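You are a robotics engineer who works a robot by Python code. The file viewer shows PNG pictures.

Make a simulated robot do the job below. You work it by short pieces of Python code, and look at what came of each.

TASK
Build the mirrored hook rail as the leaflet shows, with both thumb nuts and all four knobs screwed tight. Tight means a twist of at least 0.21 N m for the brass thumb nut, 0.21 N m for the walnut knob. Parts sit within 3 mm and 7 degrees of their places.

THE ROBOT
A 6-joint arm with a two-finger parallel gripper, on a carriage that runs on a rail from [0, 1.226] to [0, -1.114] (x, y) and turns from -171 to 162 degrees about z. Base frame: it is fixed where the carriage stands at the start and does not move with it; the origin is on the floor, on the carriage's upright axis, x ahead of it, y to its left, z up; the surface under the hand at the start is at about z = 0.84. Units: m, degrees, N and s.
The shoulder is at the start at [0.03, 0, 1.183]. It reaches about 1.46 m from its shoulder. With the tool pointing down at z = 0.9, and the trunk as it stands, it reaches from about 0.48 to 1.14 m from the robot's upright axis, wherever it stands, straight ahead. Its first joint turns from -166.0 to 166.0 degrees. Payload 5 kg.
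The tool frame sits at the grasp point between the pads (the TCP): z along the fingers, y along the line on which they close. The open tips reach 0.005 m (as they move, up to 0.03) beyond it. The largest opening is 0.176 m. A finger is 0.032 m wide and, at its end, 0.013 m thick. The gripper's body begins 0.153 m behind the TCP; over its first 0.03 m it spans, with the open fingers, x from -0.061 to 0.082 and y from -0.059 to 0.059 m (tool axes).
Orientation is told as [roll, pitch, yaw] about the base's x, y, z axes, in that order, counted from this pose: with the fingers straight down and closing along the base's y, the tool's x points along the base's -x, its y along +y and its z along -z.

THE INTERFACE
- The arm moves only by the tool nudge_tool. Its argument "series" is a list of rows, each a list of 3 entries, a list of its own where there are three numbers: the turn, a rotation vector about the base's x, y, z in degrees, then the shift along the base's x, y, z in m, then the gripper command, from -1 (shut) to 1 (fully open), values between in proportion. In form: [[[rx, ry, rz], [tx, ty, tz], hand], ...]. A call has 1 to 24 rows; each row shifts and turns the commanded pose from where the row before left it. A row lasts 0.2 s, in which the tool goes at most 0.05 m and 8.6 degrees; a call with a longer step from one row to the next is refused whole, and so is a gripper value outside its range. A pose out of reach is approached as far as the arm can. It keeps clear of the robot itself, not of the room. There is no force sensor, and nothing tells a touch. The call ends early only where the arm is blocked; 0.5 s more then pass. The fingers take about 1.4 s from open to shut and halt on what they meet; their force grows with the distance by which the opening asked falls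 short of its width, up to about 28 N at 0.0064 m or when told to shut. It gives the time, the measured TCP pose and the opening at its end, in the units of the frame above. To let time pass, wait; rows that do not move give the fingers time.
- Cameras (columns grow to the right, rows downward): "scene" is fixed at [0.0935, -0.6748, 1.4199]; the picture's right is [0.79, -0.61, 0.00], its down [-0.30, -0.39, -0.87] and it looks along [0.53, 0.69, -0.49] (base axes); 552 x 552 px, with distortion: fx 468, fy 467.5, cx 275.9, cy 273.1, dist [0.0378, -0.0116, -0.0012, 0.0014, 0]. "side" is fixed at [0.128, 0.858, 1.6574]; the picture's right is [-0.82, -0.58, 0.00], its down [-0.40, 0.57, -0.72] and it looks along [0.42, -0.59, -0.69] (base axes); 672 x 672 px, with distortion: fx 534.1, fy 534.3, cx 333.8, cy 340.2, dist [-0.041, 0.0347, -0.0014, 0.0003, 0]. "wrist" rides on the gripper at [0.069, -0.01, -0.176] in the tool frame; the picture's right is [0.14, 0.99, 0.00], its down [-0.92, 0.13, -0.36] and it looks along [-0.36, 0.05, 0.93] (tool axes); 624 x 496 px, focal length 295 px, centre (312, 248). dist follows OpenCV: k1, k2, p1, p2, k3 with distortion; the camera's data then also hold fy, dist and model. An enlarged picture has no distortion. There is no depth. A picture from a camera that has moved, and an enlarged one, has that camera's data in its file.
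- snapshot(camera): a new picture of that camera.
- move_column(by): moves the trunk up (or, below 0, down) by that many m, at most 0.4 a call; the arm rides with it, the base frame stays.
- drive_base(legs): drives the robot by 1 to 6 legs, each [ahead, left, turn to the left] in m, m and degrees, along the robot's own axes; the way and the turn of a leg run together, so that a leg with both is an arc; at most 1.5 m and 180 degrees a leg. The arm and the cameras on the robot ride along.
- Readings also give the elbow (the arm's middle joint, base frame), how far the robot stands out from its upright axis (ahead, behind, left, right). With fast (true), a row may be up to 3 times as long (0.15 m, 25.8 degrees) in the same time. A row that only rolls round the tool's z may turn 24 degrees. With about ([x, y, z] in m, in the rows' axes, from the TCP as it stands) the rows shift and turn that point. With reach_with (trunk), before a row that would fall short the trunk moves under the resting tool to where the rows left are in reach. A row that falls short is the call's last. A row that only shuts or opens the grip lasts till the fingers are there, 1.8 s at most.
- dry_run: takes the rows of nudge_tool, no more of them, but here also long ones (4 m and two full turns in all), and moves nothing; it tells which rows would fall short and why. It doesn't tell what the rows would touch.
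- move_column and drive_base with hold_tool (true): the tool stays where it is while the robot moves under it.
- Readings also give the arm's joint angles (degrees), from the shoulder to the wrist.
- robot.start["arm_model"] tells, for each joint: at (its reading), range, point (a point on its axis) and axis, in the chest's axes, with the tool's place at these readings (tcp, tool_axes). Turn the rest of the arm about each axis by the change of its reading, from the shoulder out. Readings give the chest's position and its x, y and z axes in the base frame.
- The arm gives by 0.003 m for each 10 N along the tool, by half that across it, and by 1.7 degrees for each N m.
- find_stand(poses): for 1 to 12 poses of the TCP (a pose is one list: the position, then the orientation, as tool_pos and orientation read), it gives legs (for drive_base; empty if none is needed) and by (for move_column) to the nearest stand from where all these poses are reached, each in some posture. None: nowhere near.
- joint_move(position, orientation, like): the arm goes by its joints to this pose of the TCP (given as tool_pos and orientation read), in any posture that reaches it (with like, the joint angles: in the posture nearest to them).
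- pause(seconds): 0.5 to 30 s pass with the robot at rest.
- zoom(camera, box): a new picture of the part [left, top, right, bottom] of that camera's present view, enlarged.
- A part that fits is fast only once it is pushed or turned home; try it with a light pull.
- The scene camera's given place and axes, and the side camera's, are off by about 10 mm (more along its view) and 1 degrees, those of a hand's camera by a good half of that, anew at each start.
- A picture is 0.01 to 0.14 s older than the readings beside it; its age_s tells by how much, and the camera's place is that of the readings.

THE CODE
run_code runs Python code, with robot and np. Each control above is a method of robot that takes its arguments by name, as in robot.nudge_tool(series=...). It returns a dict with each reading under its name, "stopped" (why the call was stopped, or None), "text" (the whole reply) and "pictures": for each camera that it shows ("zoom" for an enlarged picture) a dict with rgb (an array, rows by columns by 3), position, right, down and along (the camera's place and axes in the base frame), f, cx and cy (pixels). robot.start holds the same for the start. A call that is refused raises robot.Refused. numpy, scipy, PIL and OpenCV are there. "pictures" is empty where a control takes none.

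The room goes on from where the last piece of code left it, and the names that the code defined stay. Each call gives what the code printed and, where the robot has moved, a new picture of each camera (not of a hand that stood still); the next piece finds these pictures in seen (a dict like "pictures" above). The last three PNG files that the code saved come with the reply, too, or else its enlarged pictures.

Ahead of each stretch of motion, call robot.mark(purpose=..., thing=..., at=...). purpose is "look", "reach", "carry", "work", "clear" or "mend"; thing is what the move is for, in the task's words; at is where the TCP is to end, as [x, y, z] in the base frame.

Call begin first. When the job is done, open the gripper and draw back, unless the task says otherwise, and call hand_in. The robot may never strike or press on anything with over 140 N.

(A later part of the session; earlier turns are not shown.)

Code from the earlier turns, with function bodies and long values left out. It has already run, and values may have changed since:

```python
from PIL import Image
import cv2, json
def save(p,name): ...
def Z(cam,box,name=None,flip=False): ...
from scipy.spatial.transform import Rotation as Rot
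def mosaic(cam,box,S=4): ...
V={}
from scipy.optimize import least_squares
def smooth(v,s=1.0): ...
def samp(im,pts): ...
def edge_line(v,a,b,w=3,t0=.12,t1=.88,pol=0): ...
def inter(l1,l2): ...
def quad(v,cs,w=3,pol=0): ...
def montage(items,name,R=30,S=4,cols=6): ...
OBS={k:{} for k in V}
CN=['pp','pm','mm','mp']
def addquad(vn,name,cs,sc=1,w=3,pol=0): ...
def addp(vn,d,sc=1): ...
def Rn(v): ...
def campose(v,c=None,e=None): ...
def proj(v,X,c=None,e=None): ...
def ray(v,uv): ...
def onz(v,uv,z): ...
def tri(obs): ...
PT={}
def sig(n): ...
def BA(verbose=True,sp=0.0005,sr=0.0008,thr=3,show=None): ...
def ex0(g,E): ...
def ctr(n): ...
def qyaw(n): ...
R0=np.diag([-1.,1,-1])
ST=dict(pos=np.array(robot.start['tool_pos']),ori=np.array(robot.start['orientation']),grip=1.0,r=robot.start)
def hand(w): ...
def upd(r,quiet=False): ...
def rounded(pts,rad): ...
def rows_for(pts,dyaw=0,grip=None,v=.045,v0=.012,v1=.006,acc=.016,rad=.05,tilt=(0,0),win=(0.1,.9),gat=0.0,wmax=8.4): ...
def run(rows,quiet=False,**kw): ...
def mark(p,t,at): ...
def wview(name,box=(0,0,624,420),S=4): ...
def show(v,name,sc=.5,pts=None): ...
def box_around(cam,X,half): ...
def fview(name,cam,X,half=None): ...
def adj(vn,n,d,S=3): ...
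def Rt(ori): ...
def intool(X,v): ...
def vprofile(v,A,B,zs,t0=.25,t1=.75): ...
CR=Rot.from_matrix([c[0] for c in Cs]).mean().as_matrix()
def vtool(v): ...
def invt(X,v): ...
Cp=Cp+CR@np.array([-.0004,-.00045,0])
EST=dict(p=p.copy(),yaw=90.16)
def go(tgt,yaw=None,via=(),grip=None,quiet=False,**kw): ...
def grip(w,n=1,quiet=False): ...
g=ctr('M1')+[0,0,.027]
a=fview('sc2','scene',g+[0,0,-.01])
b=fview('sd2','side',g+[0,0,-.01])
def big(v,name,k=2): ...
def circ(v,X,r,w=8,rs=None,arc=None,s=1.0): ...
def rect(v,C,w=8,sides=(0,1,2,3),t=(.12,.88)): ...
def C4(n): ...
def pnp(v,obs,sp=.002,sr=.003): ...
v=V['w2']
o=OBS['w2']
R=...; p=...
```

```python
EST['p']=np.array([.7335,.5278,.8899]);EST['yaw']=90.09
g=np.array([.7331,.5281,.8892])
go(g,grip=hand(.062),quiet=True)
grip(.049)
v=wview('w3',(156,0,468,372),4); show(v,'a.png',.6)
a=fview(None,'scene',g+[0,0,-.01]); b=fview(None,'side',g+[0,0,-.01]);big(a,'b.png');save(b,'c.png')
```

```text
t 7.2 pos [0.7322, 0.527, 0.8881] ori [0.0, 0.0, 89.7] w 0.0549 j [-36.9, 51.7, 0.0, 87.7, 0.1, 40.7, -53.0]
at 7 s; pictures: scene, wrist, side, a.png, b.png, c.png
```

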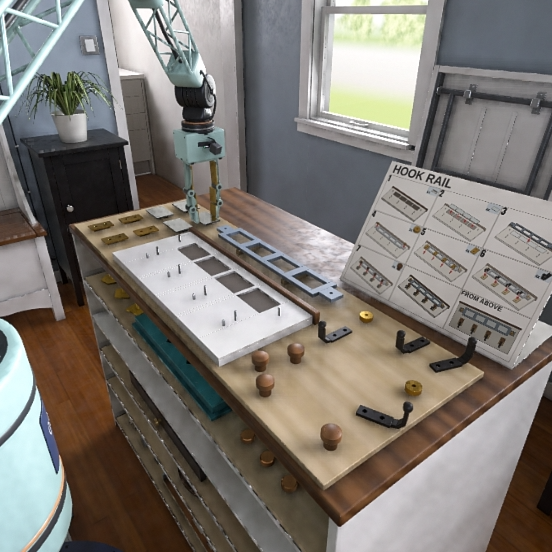

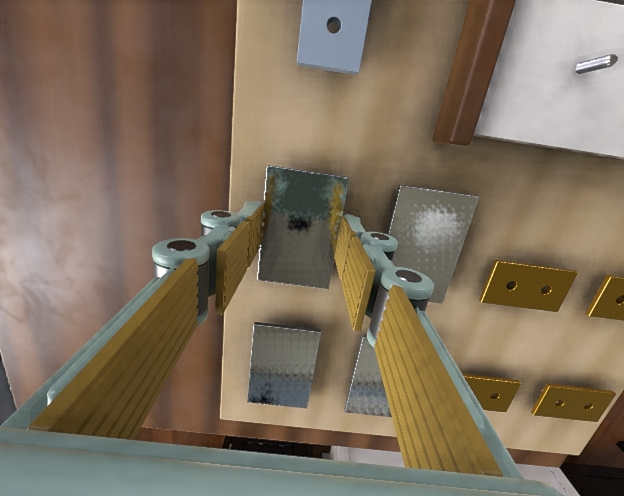

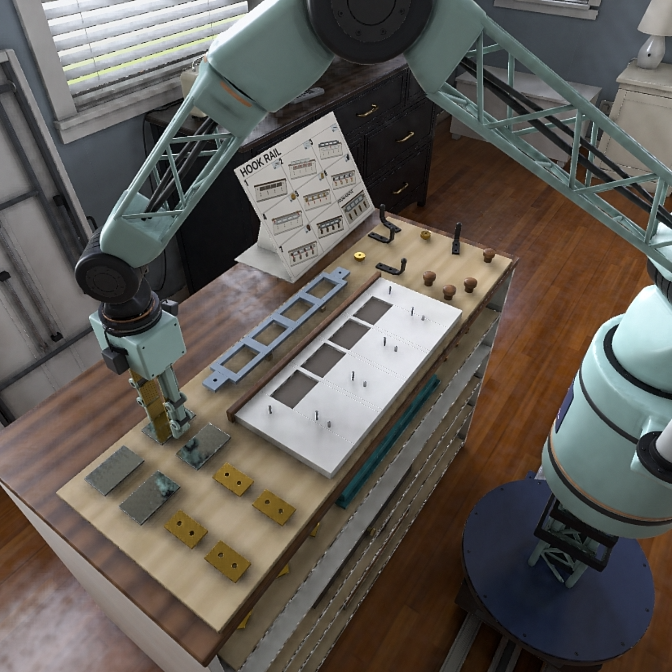

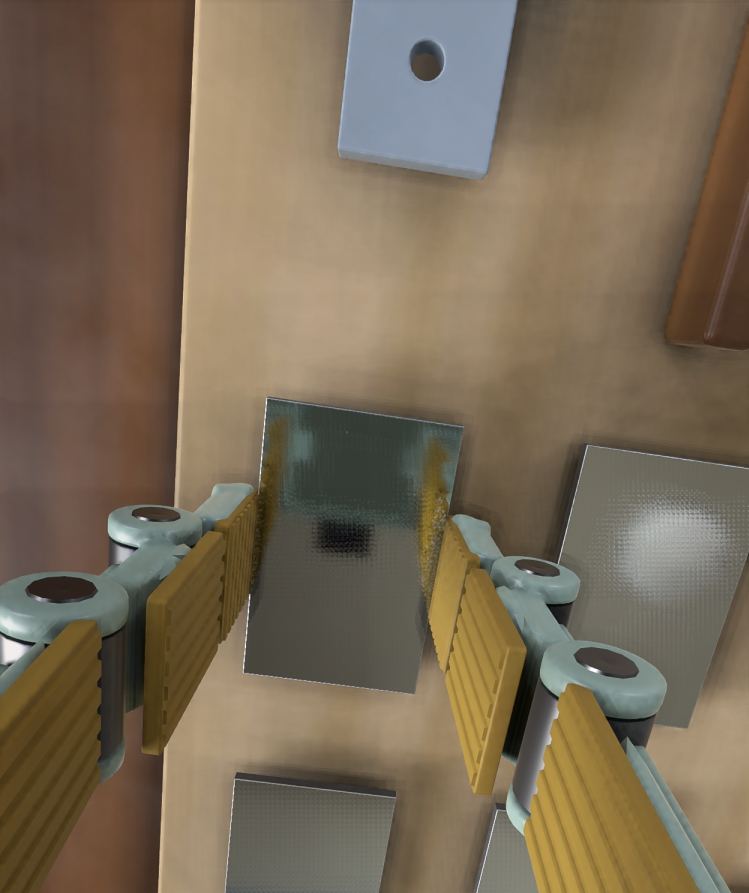

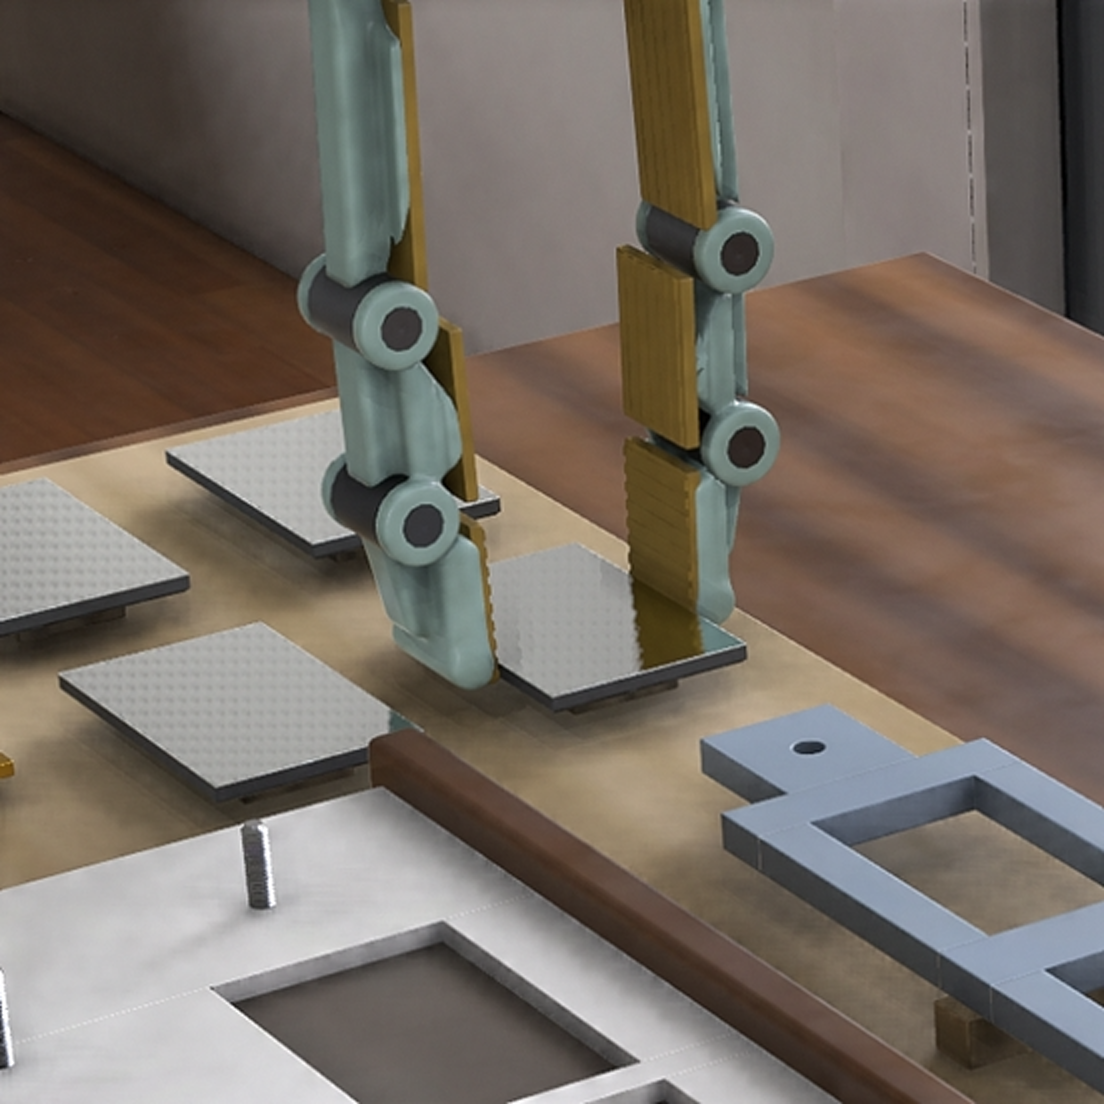

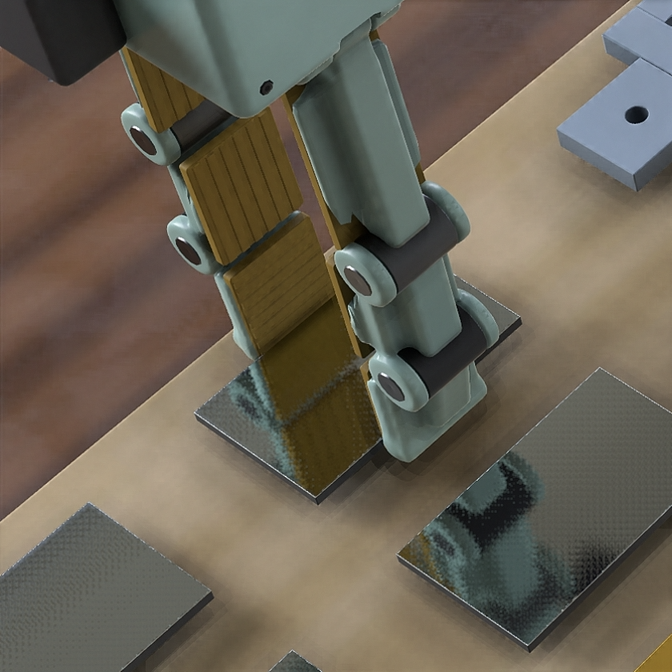

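```python
v=V['w3']; cs=rect(v,C4('M1'),w=10)
u,rr,sc=circ(v,PT['FHp'],.0039,w=10)
R,p=pnp(v,[(PT['M1'+n],c) for n,c in zip(CN,cs)]+[(PT['FHp'],u)],sr=.002)
HELD=invt(C4('M1'),v); print((HELD*1e3).round(1))
def carry(tgt,yaw=None,h=.055,grip=None,**kw):
    p=EST['p']; tgt=np.array(tgt,float); z=max(p[2],tgt[2]-.01)+h
    return go(tgt,yaw=yaw,via=[[p[0],p[1],z],[tgt[0],tgt[1],z]],grip=grip,rad=kw.pop('rad',.04),v1=kw.pop('v1',.004),win=kw.pop('win',(.15,.85)),**kw)
off=EST['p']-ctr('M1'); t=ctr('P4')+off+[0,0,.008]
mark('carry','mirror',t-[0,0,.005])
carry(t)
v=wview('w4',(100,0,624,420)); show(v,'a.png',.5,[p for n,p in PT.items() if n[0] not in 'GJ'])
a=fview('sc4','scene',ctr('P4')); b=fview('sd4','side',ctr('P4'));big(a,'b.png');save(b,'c.png')
```

```text
pnp res [0.9 1.4 2.1 0.4 1. ] e [-0.09 -0.02  0.02] [0.43 2.09 1.23]
  tool [0.733  0.5276 0.8891] [ 0.15  0.04 89.88]  minus aim [-0.09 -0.52 -0.11]
[[-43.  -27.7  26.3]
 [ 41.8 -27.6  26.3]
 [ 41.9  27.3  26.5]
 [-42.9  27.4  26.4]]
t 11.1 pos [0.5848, 0.041, 0.9045] ori [0.0, 0.0, 89.7] w 0.0549 j [-4.2, 35.3, 0.0, 132.2, -0.2, 12.5, -85.4] 
   reading - aim (mm) [-1.9 -1.8 -0.1]
at 11 s; pictures: scene, wrist, side, a.png, b.png, c.png
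```

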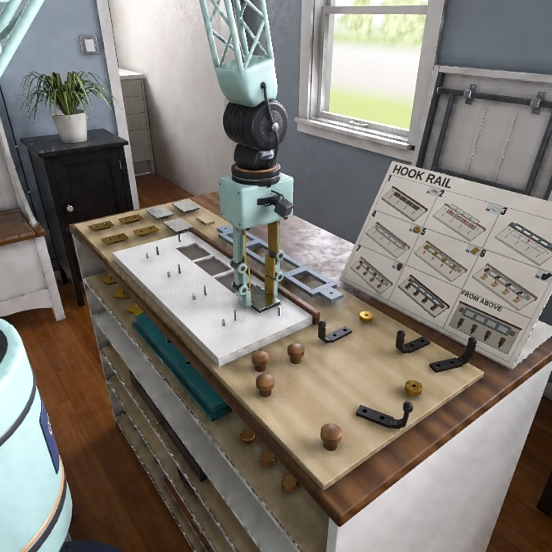

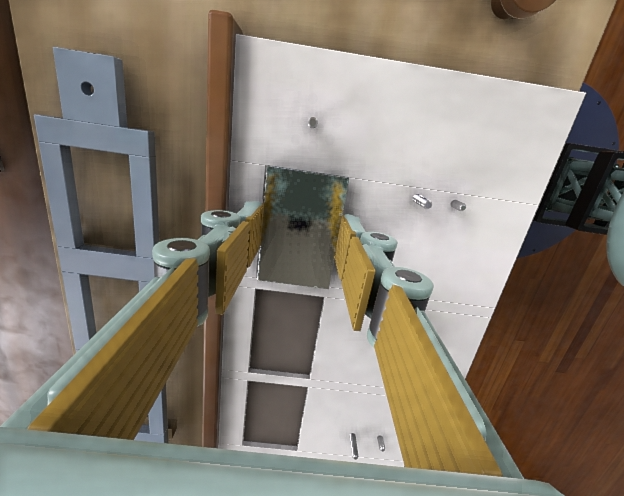

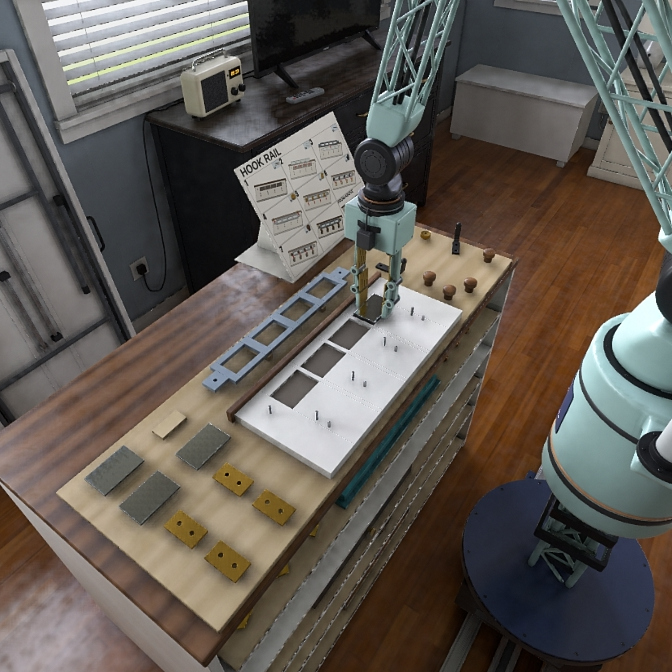

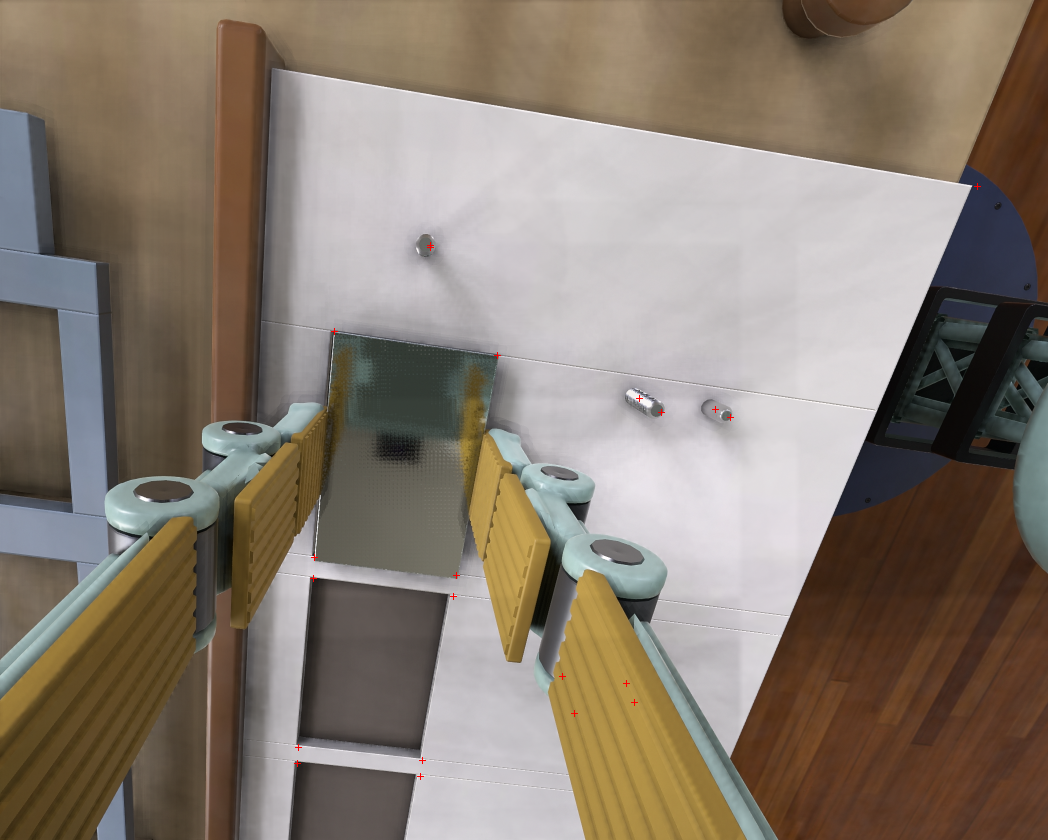

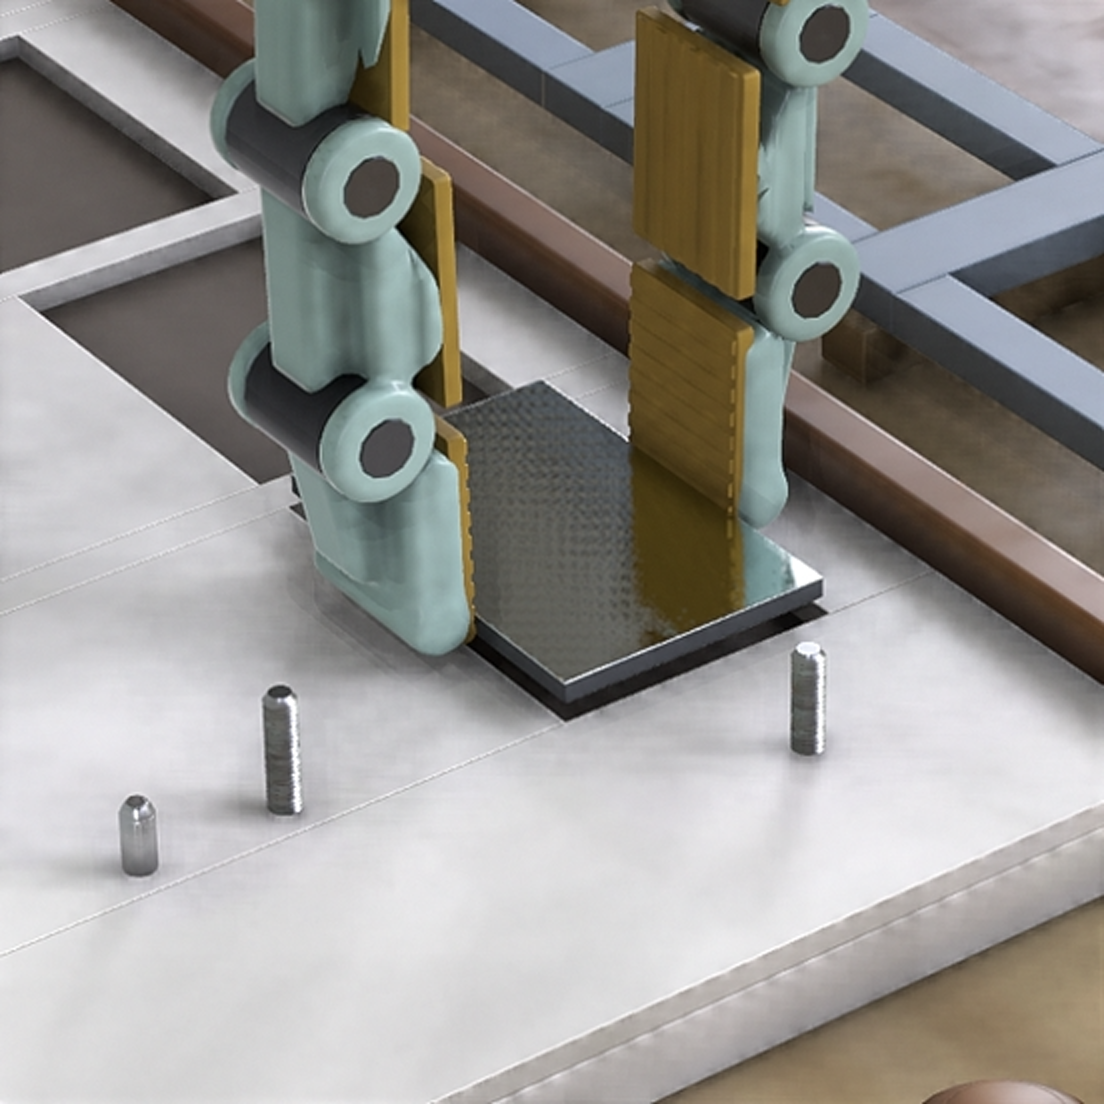

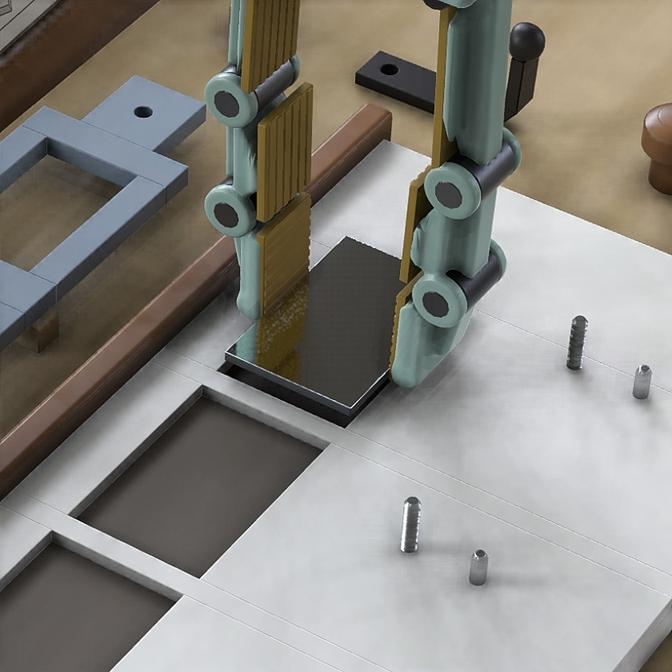

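```python
v=V['w4']; o=OBS['w4']
for n,c in zip(CN,rect(v,C4('P3'),w=12)): o['P3'+n]=c
for n,r_ in [('Smt',.002),('T4t',.002),('D4t',.0013)]:
    u,rr,sc=circ(v,PT[n],0,w=14,rs=np.arange(r_-.0003,r_+.0003,.0001)); o[n]=u; print(n,rr,sc)
l1=edge_line(v,np.array([500,105])*2+0.,np.array([971,185])*2.,w=6); l2=edge_line(v,np.array([880,395])*2.,np.array([971,185])*2.,w=6)
o['Bmm']=inter(l1,l2)
R,p=pnp(v,[(PT[n],u) for n,u in o.items()],sr=.002)
W=p+HELD@R.T
cs=rect(v,W,w=4); print('in hand shift px',(np.array(cs)-proj(v,W)).round(1))
it=[(v,u,n) for n,u in o.items()]+[(v,u,'m') for u in cs]
for k in ['sc4','sd4']:
    it+=[(V[k],proj(V[k],X),k+' m'+n) for X,n in zip(W,CN)]
montage(it,'a.png',R=24,S=4,cols=6)
print(W, W.mean(0)-ctr('P4')); print(C4('P4'))
```

```text
Smt 0.0022000000000000006 4.7472277
T4t 0.002 6.3021417
D4t 0.0015000000000000002 6.0165944
pnp res [0.4 0.2 0.2 0.4 3.1 0.6 1.7 0.6] e [0.05 0.   0.02] [-1.22  0.18  0.55]
  tool [0.5853 0.0414 0.9034] [ 0.12  0.04 89.91]  minus aim [-1.42 -1.46 -1.2 ]
in hand shift px [[-1.8  1.5]
 [-1.1 -1.5]
 [ 1.1 -0.6]
 [ 0.2  1.7]]
[[ 0.613   0.0843  0.877 ]
 [ 0.6128 -0.0005  0.877 ]
 [ 0.5579 -0.0005  0.8769]
 [ 0.5579  0.0843  0.877 ]] [-0.0013 -0.0009  0.0069]
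[[ 0.6151  0.0862  0.8701]
 [ 0.6149 -0.0006  0.8701]
 [ 0.5583 -0.0005  0.8701]
 [ 0.5586  0.0862  0.87  ]]
at 11 s; pictures: a.png
```

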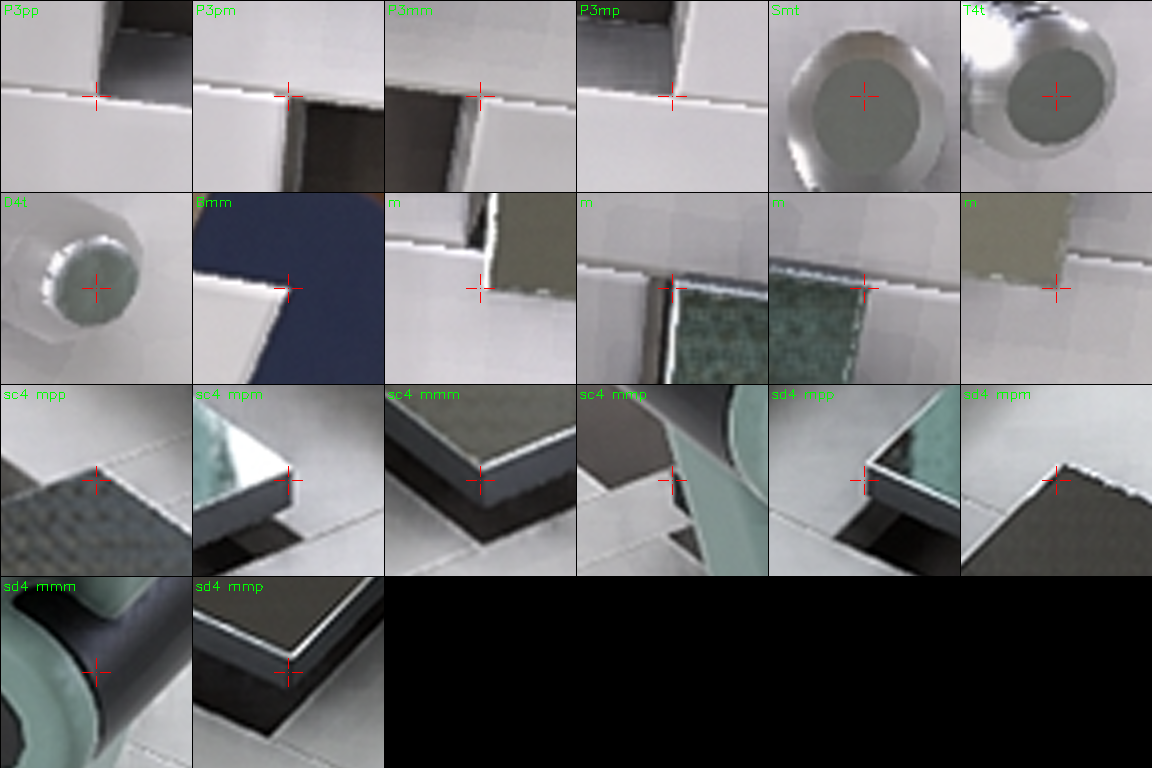

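```python
adj('w4','Smt',(2,19),4);adj('w4','D4t',(0,-6),4)
for n,c,d in zip(CN,cs,[(6,2),(0,-4),(3,0),(6,1)]): o['Q4'+n]=c+np.array(d)/4
for k,dd in [('sc4',dict(pp=(0,-13),pm=(5,-8),mm=(1,-9),mp=(0,-14))),('sd4',dict(pp=(1,-16),pm=(6,-17),mp=(0,-13)))]:
    for n,d in dd.items(): OBS[k]['Q4'+n]=proj(V[k],W[CN.index(n)])+np.array(d)/4
BA(sr=.002,sp=.0009,show=['w4','sc4','sd4'])
print(C4('Q4'),np.round(qyaw('Q4'),4),np.round(qyaw('P4'),4)); print((ctr('Q4')-ctr('P4'))*1e3)
for k in ['w0','w1','w2','w4']:
    R,p=vtool(V[k]); print(k,p,Rot.from_matrix(R@R0.T).as_euler('xyz',degrees=True).round(2),V[k]['pos'],V[k]['ori'])
print(invt(C4('Q4'),V['w4'])*1e3)
for n in ['M2','M3','M4','P1','P2','P3','P4']: print(n,ctr(n),np.round(qyaw(n),4))
```

```text
scene [ 0.33 -0.32 -0.35] [-4.2  0.2 27.7] +- [0.05 0.09 0.06] [1.6 1.4 1.7]
side [0.52 0.29 0.2 ] [0.3 0.2 2.4] +- [0.06 0.09 0.08] [2.  1.6 2.1]
wrist [ 0.25  0.15 -0.22] [6.9 4.2 2.3] +- [0.08 0.09 0.11] [0.8 0.9 1.3]
w4 12 rms 0.23 [] (array([ 0.036,  0.022, -0.001]), array([-0.5 ,  0.02,  0.47]))
sc4 4 rms 0.43 [] 
sd4 3 rms 0.72 [] 
sd P2pp [0.8082 0.8071 1.3593]
[[ 0.613   0.084   0.8785]
 [ 0.6131 -0.0011  0.8784]
 [ 0.5579 -0.0008  0.878 ]
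 [ 0.558   0.0841  0.8784]] [ 0.0176 -0.1836  0.085   0.0551] [-0.0963  0.0006  0.0867  0.0566]
[-1.3725 -1.3532  8.3022]
w0 [ 0.7688 -0.096   1.1596] [-0.02 -0.05  0.07] [ 0.7686 -0.096   1.1591] [0. 0. 0.]
w1 [0.7329 0.5349 0.9507] [ 0.07  0.12 90.2 ] [0.7323 0.5339 0.9512] [ 0.1  0.1 90.2]
w2 [0.7332 0.5279 0.8896] [ 0.15 -0.03 90.15] [0.7333 0.5273 0.8911] [ 0.1  0.  90.2]
w4 [0.5855 0.0414 0.9034] [ 0.14  0.02 89.95] [0.5848 0.041  0.9045] [ 0.   0.  89.7]
[[-42.6434 -27.5002  24.8447]
 [ 42.4113 -27.6331  25.0108]
 [ 42.1913  27.4779  25.5308]
 [-42.6756  27.5544  25.1114]]
M2 [0.6425 0.5283 0.8626] [-0.1444  0.0312  0.0851  0.055 ]
M3 [0.7328 0.6535 0.8627] [-0.0268 -0.2576  0.0851  0.0549]
M4 [0.6425 0.6537 0.8626] [-0.2866 -0.1744  0.0851  0.0553]
P1 [0.5872 0.3317 0.87  ] [-0.1048  0.1568  0.0866  0.0565]
P2 [0.5871 0.2354 0.87  ] [-0.0859 -0.0418  0.0867  0.0566]
P3 [0.587  0.1392 0.87  ] [-0.0607 -0.1214  0.0867  0.0566]
P4 [0.5869 0.0429 0.87  ] [-0.0963  0.0006  0.0867  0.0566]
at 11 s; pictures: none, as the robot has not moved
```

```python
HELD=invt(C4('Q4'),V['w4'])
EST['p']=vtool(V['w4'])[1].copy()
t=EST['p']+[.00137,.00135,-.0031]
go(t,via=[t+[0,0,.0012]],v0=.003,v1=.002)
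def wpose(name,quads=(),circs=(),box=(156,60,520,420),extra=(),w=12):
    v=wview(name,box); o=OBS[name]
    for q in quads:
        for n,c in zip(CN,rect(v,C4(q),w=w)): o[q+n]=c
    for n,r_ in circs:
        o[n]=circ(v,PT[n],r_,w=w)[0]
    R,p=pnp(v,[(PT[n],u) for n,u in o.items()],sr=.0015)
    return v,R,p
v,R,p=wpose('w5',['P3'],[('Smt',.002),('T4t',.002),('D4t',.0015)])
W=p+HELD@R.T; print((W.mean(0)-ctr('P4'))*1e3)
a=fview('sc5','scene',ctr('P4')); b=fview('sd5','side',ctr('P4'))
it=[(v,u,n) for n,u in OBS['w5'].items()]+[(v,proj(v,PT['Bmm']),'')]
for k in ['w5','sc5','sd5']: it+=[(V[k],proj(V[k],X),k+' '+n) for X,n in zip(W,CN)]
montage(it,'a.png',R=24,S=5,cols=4)
```

```text
t 11.8 pos [0.5882, 0.0426, 0.9008] ori [0.0, 0.0, 89.7] w 0.0549 j [-4.3, 35.6, 0.0, 132.0, 0.1, 12.4, -85.6] 
   reading - aim (mm) [ 1.3 -0.1  0.5]
pnp res [0.3 0.2 0.2 0.2 0.5 0.3 1. ] e [ 0.08 -0.05  0.03] [-1.28 -0.11  0.58]
  tool [0.5875 0.0427 0.9005] [ 0.16 -0.03 89.97]  minus aim [ 0.56 -0.02  0.18]
[0.55   0.0001 5.3852]
at 12 s; pictures: scene, wrist, side, a.png
```

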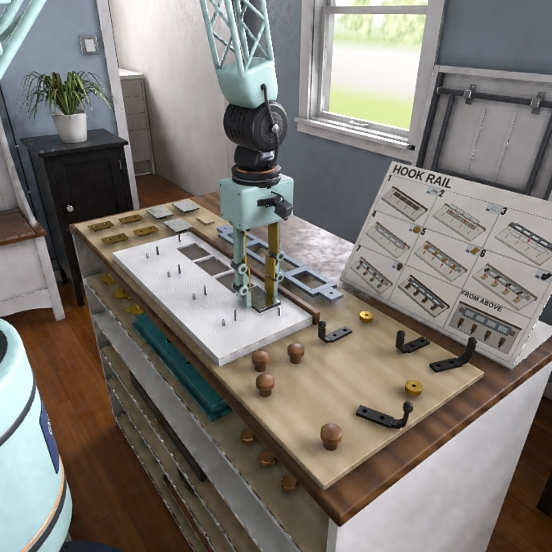

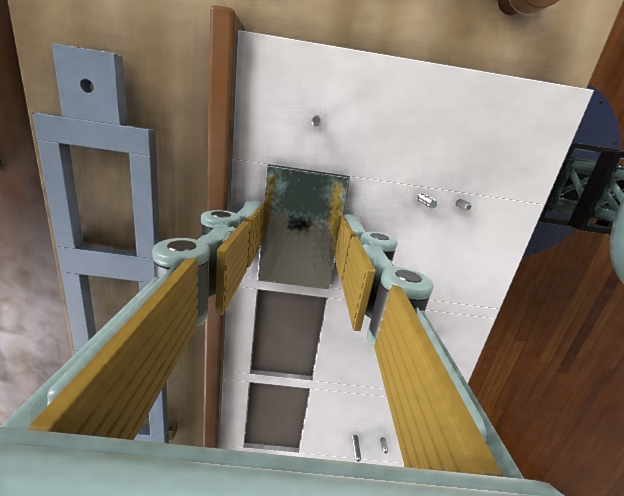

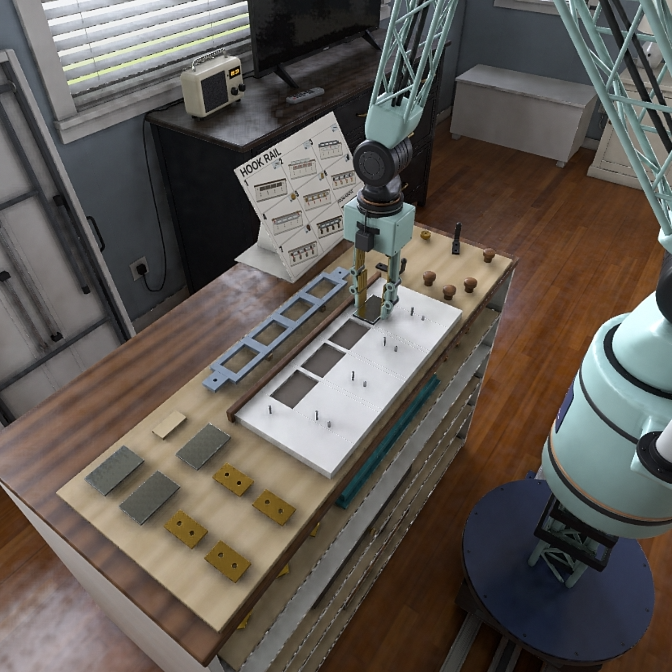

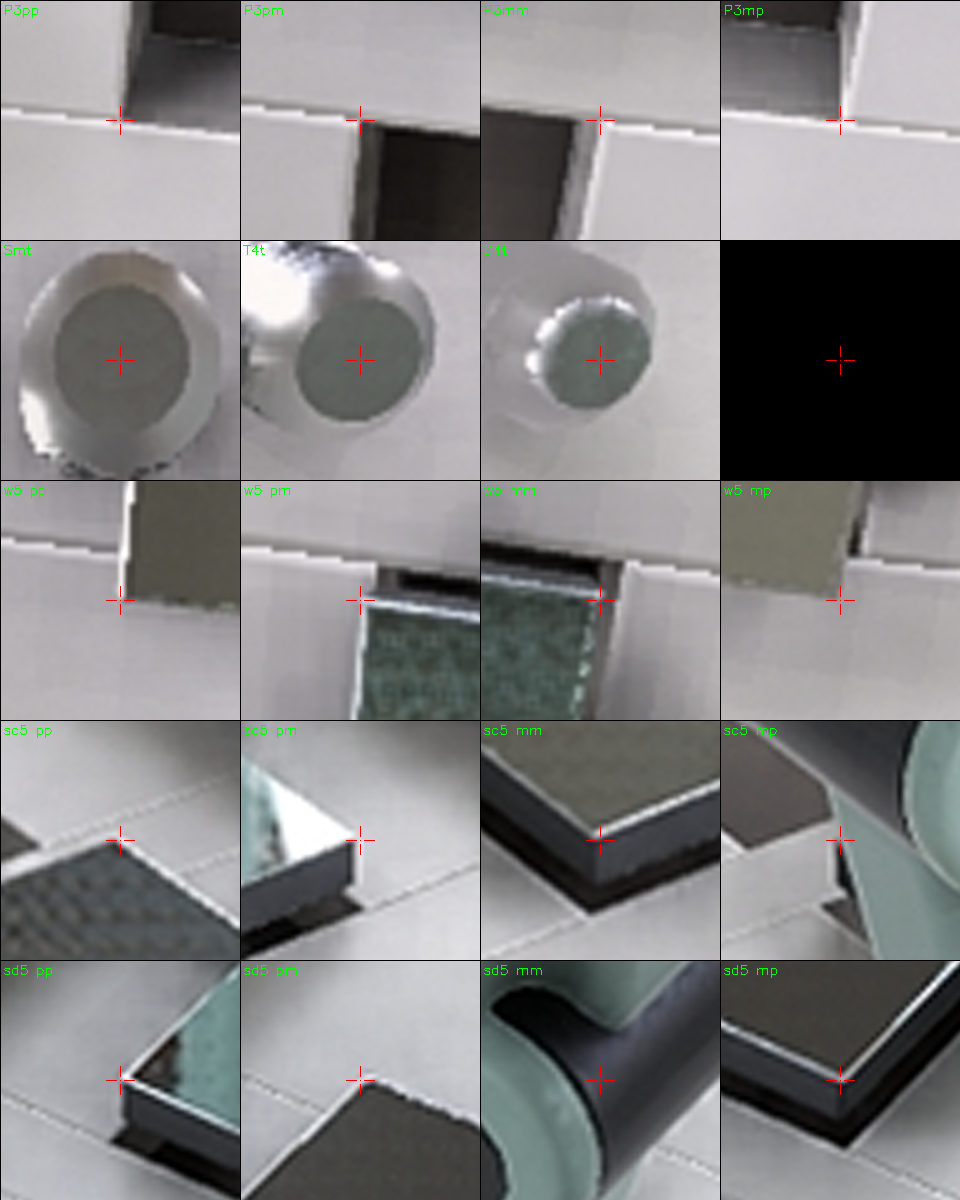

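```python
EST['p']=p.copy()
t=EST['p']+[-.00035,0,-.0017]
go(t,v0=.001,v1=.001)
v,R,p=wpose('w6',['P3'],[('Smt',.002),('T4t',.002),('D4t',.0015)])
W=p+HELD@R.T; print((W.mean(0)-ctr('P4'))*1e3)
a=fview('sc6','scene',ctr('P4')); b=fview('sd6','side',ctr('P4'))
it=[]
for k in ['w6','sc6','sd6']: it+=[(V[k],proj(V[k],X),k+' '+n) for X,n in zip(W,CN)]
montage(it,'a.png',R=24,S=5,cols=4); big(a,'b.png')
```

```text
t 12.3 pos [0.588, 0.0428, 0.9007] ori [-0.1, 0.1, 89.7] w 0.0549 j [-4.4, 35.7, 0.0, 132.1, -0.3, 12.3, -85.1] 
   reading - aim (mm) [0.9 0.1 1.9]
pnp res [1.  0.6 2.2 2.5 0.5 0.6 1.1] e [ 0.09 -0.03  0.04] [-1.29 -0.43 -0.56]
  tool [0.5872 0.0429 0.9005] [-0.01  0.02 89.97]  minus aim [0.06 0.22 1.67]
[0.3363 0.1962 5.3548]
at 12 s; pictures: scene, wrist, side, a.png, b.png
```

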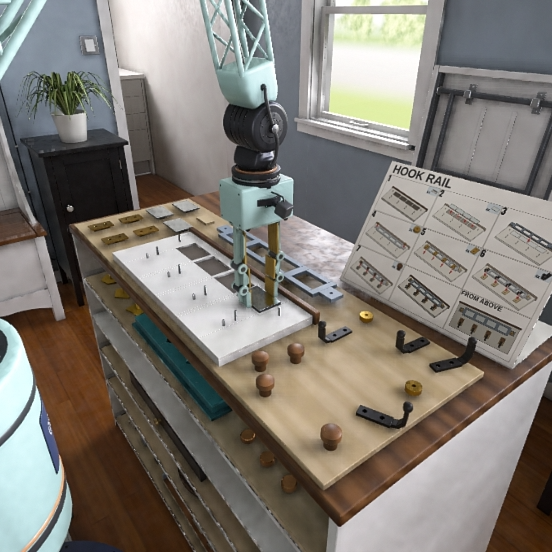

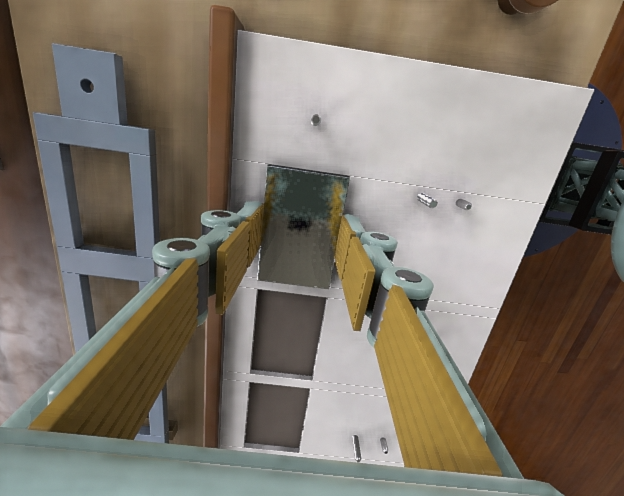

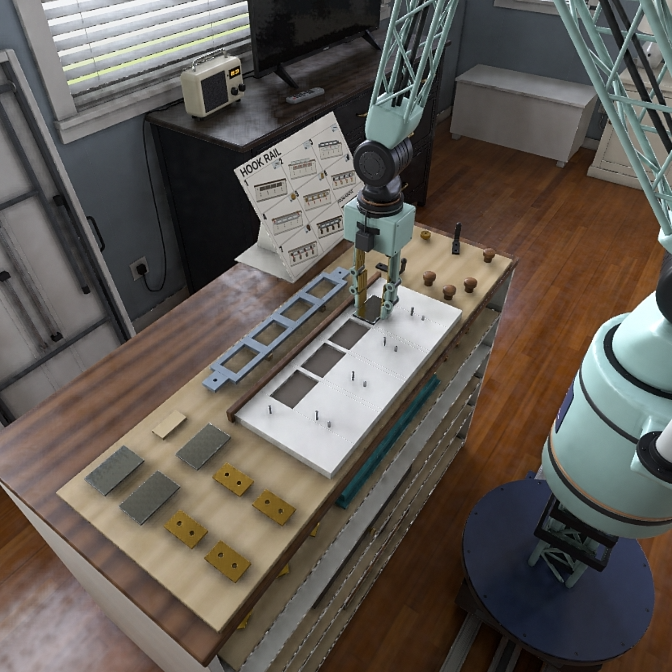

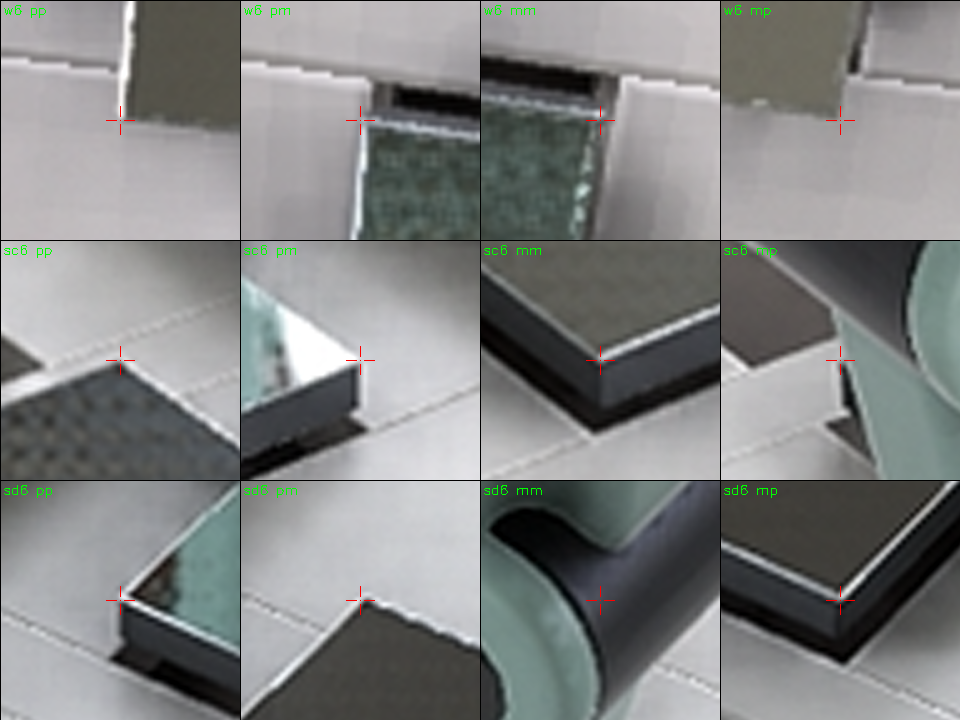

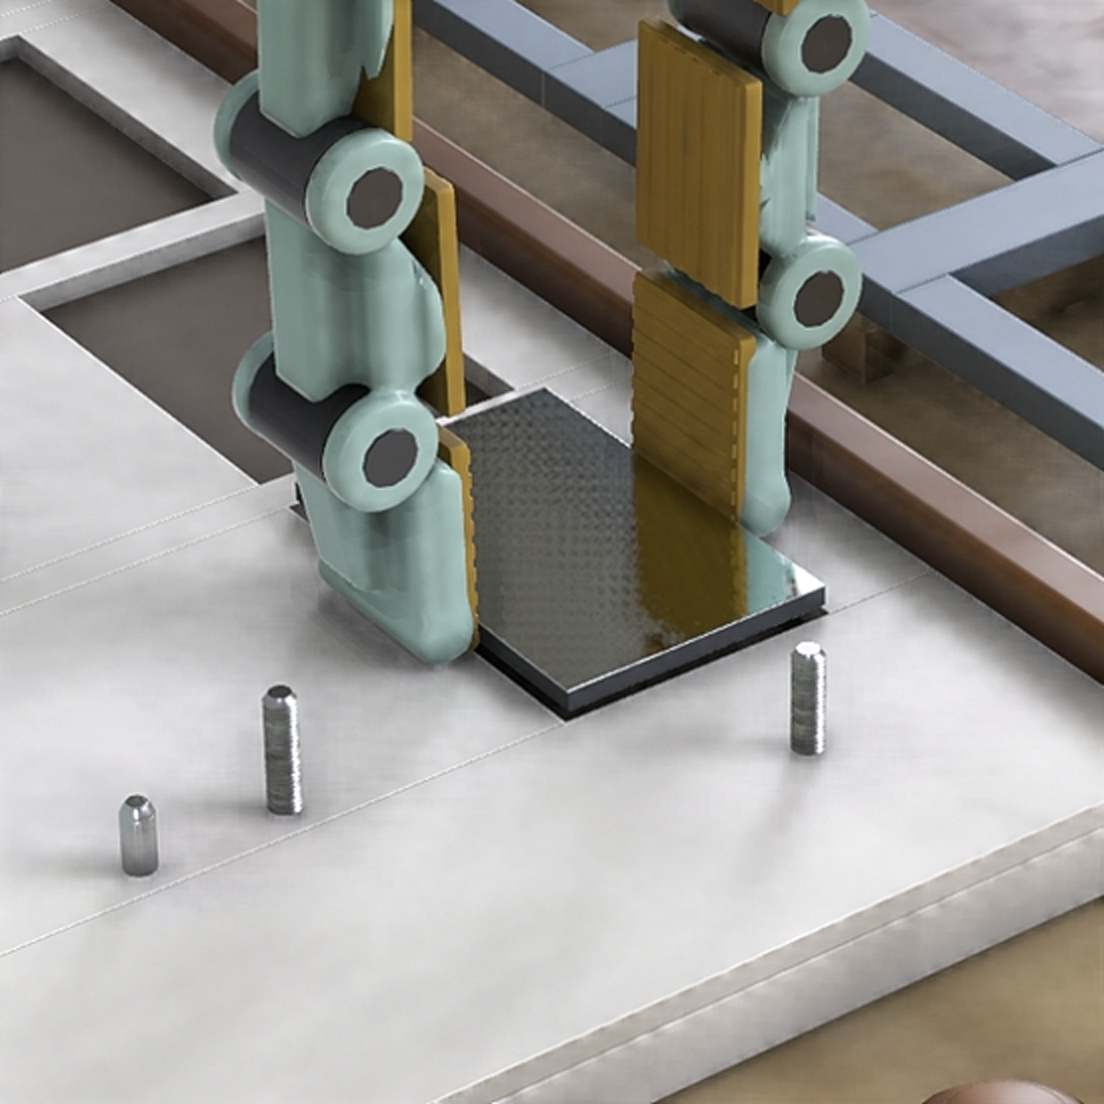

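```python
mark('clear','mirror',EST['p']+[0,0,.05])
run([[[0,0,0],[0,0,.0016],ST['grip']],[[0,0,0],[0,0,0],hand(.068)]])
EST['p']=np.array([.5872,.0428,.9005])
a=fview(None,'scene',ctr('P4')); b=fview(None,'side',ctr('P4')); big(a,'a.png'); save(b,'b.png')
```

```text
t 13.2 pos [0.5862, 0.043, 0.9019] ori [-0.1, 0.1, 89.7] w 0.0679 j [-4.5, 35.6, 0.0, 132.2, -0.4, 12.2, -85.0]
at 13 s; pictures: scene, wrist, side, a.png, b.png
```

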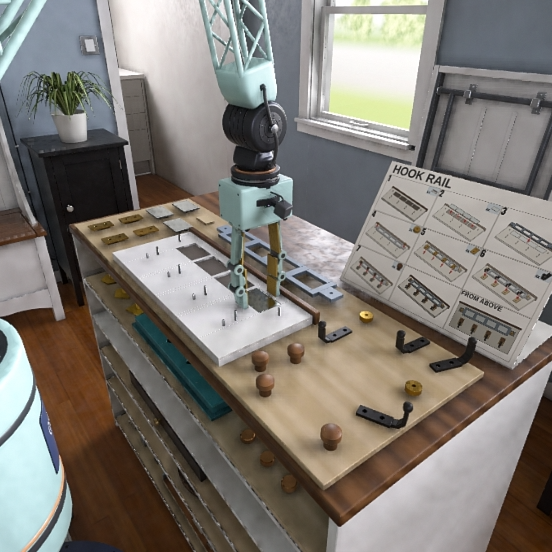

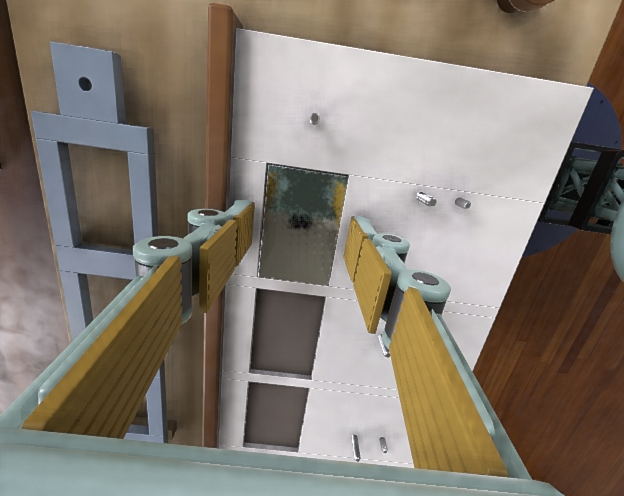

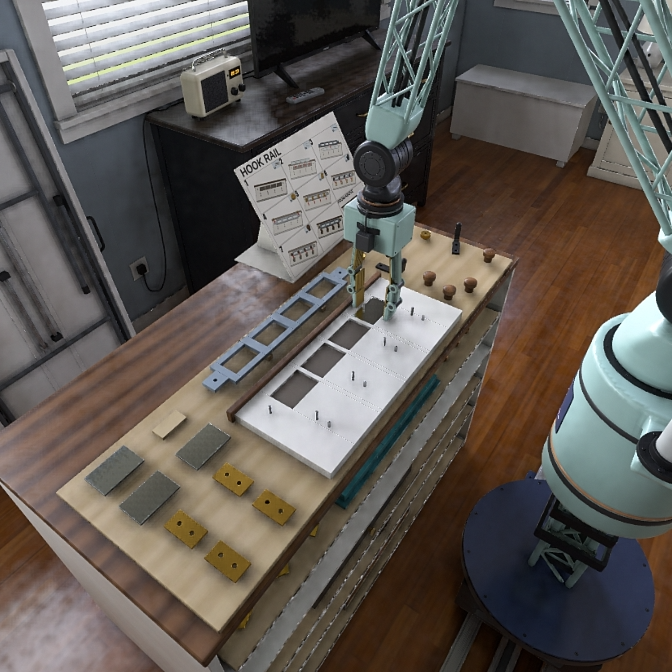

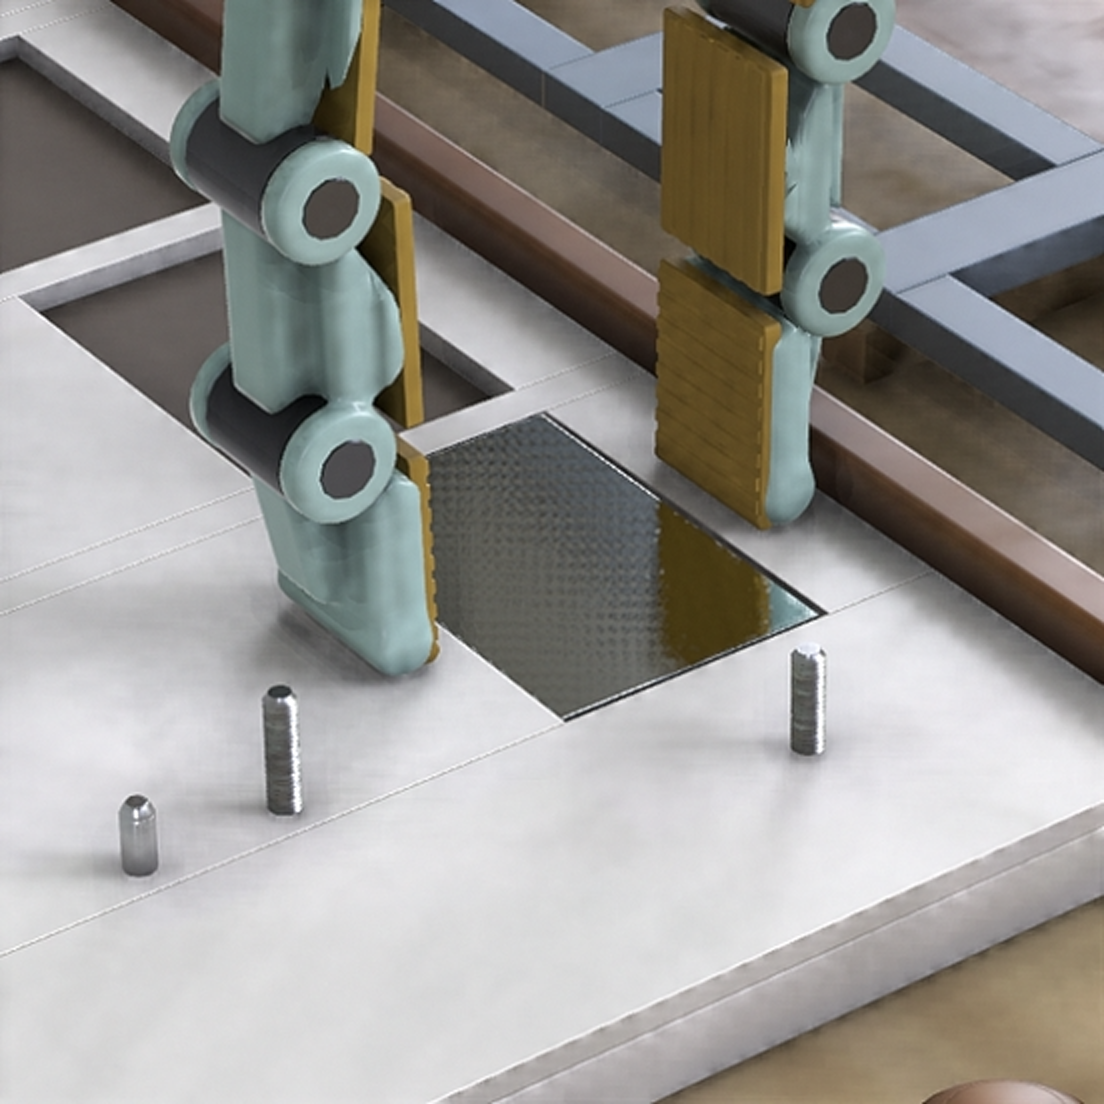

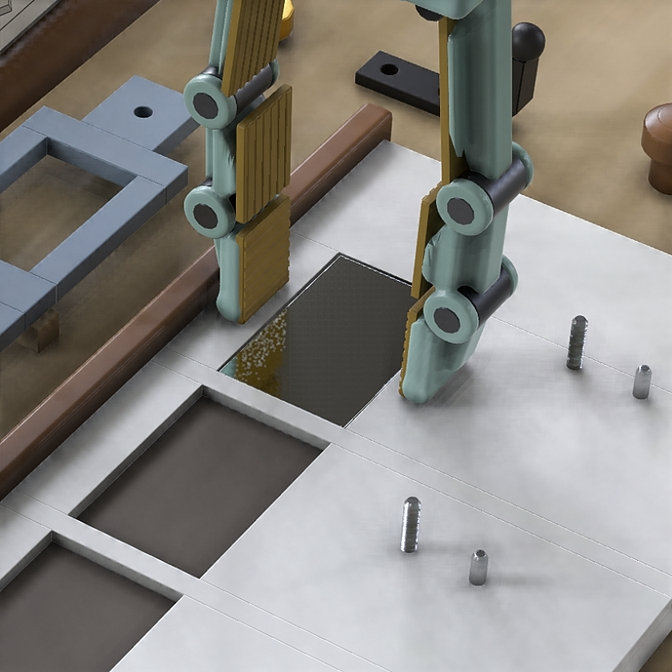

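```python
CMD=dict(p=np.array([0.58625,0.0420,0.9016]))
BIAS=[(np.array([.7329,.5349,.9507]),90,np.array([.6,2.7,-.5])*1e-3),(np.array([.7332,.5279,.8896]),90,np.array([1.2,2.3,-.5])*1e-3),
      (np.array([.5855,.0414,.9034]),90,np.array([.3,.8,-1.4])*1e-3),(np.array([.5875,.0427,.9005]),90,np.array([.9,.7,-1.2])*1e-3),(np.array([.7688,-.096,1.1596]),0,np.zeros(3))]
def kern(A,B):
    d=np.linalg.norm(A[:,None,:3]-B[None,:,:3],axis=-1); c=np.cos(np.radians(A[:,None,3]-B[None,:,3]))
    return 1.5**2*np.exp(-d**2/(2*.4**2))+.7**2*c+1.
def bias(p,yaw):
    A=np.array([np.r_[b[0],b[1]] for b in BIAS]);Y=np.array([b[2] for b in BIAS])
    return (kern(np.r_[p,yaw][None],A)@np.linalg.solve(kern(A,A)+.35**2*np.eye(len(A)),Y))[0]
def run(rows,quiet=False,**kw):
    for i in range(0,len(rows),24):
        rr=rows[i:i+24]
        r=robot.nudge_tool(series=rr,**kw); ST['grip']=rr[-1][2]; upd(r,quiet)
        CMD['p']=CMD['p']+np.sum([a[1] for a in rr],0)
        if r['stopped']: print(r['text']); break
    return r
def fix(p,yaw=None,learn=True):
    EST['p']=np.array(p,float).copy()
    if yaw is not None: EST['yaw']=yaw
    if learn: BIAS.append((EST['p'].copy(),EST['yaw'],EST['p']-CMD['p'])); print('  bias',(BIAS[-1][2]*1e3).round(2))
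def carry(tgt,yaw=None,h=.055,grip=None,z=None,**kw):
    p=EST['p']; tgt=np.array(tgt,float); z=z or max(p[2],tgt[2]-.01)+h
    yw=EST['yaw'] if yaw is None else yaw
    t2=p+(tgt-bias(tgt,yw)-CMD['p'])
    r=go(t2,yaw=yaw,via=[[p[0],p[1],z],[t2[0],t2[1],z]],grip=grip,rad=kw.pop('rad',.04),v1=kw.pop('v1',.004),win=kw.pop('win',(.15,.85)),**kw)
    EST['p']=tgt.copy(); return r
def yaw_of(R): return Rot.from_matrix(R@R0.T).as_euler('xyz',degrees=True)[2]
EST['yaw']=89.97
g=ctr('M2')+[0,0,.029]
mark('reach','mirror',g)
carry(g,h=.045)
v,R,p=wpose('w7',['M2','M4'],[('B1a',.0038),('B1b',.0038),('Spt',.002)],box=(156,0,624,420))
show(v,'a.png',.5,[p_ for n,p_ in PT.items() if n[0] not in 'GJQ'])
a=fview('sc7','scene',g+[0,0,-.01]); big(a,'b.png')
```

```text
t 16.9 pos [0.6426, 0.5278, 0.8935] ori [-0.1, 0.1, 89.7] w 0.0679 j [-40.8, 47.3, 0.0, 98.7, -0.2, 34.1, -48.9] 
   reading - aim (mm) [0.  1.1 2.4]
pnp res [ 1.3  0.7  2.6  1.5  2.1  4.7  2.2  0.8 11.1  1.9  7.1] e [-0.25  0.01  0.07] [0.24 2.4  1.93]
  tool [0.6426 0.5285 0.8928] [ 0.04  0.38 89.92]  minus aim [0.09 0.18 1.17]
at 17 s; pictures: scene, wrist, side, a.png, b.png
```

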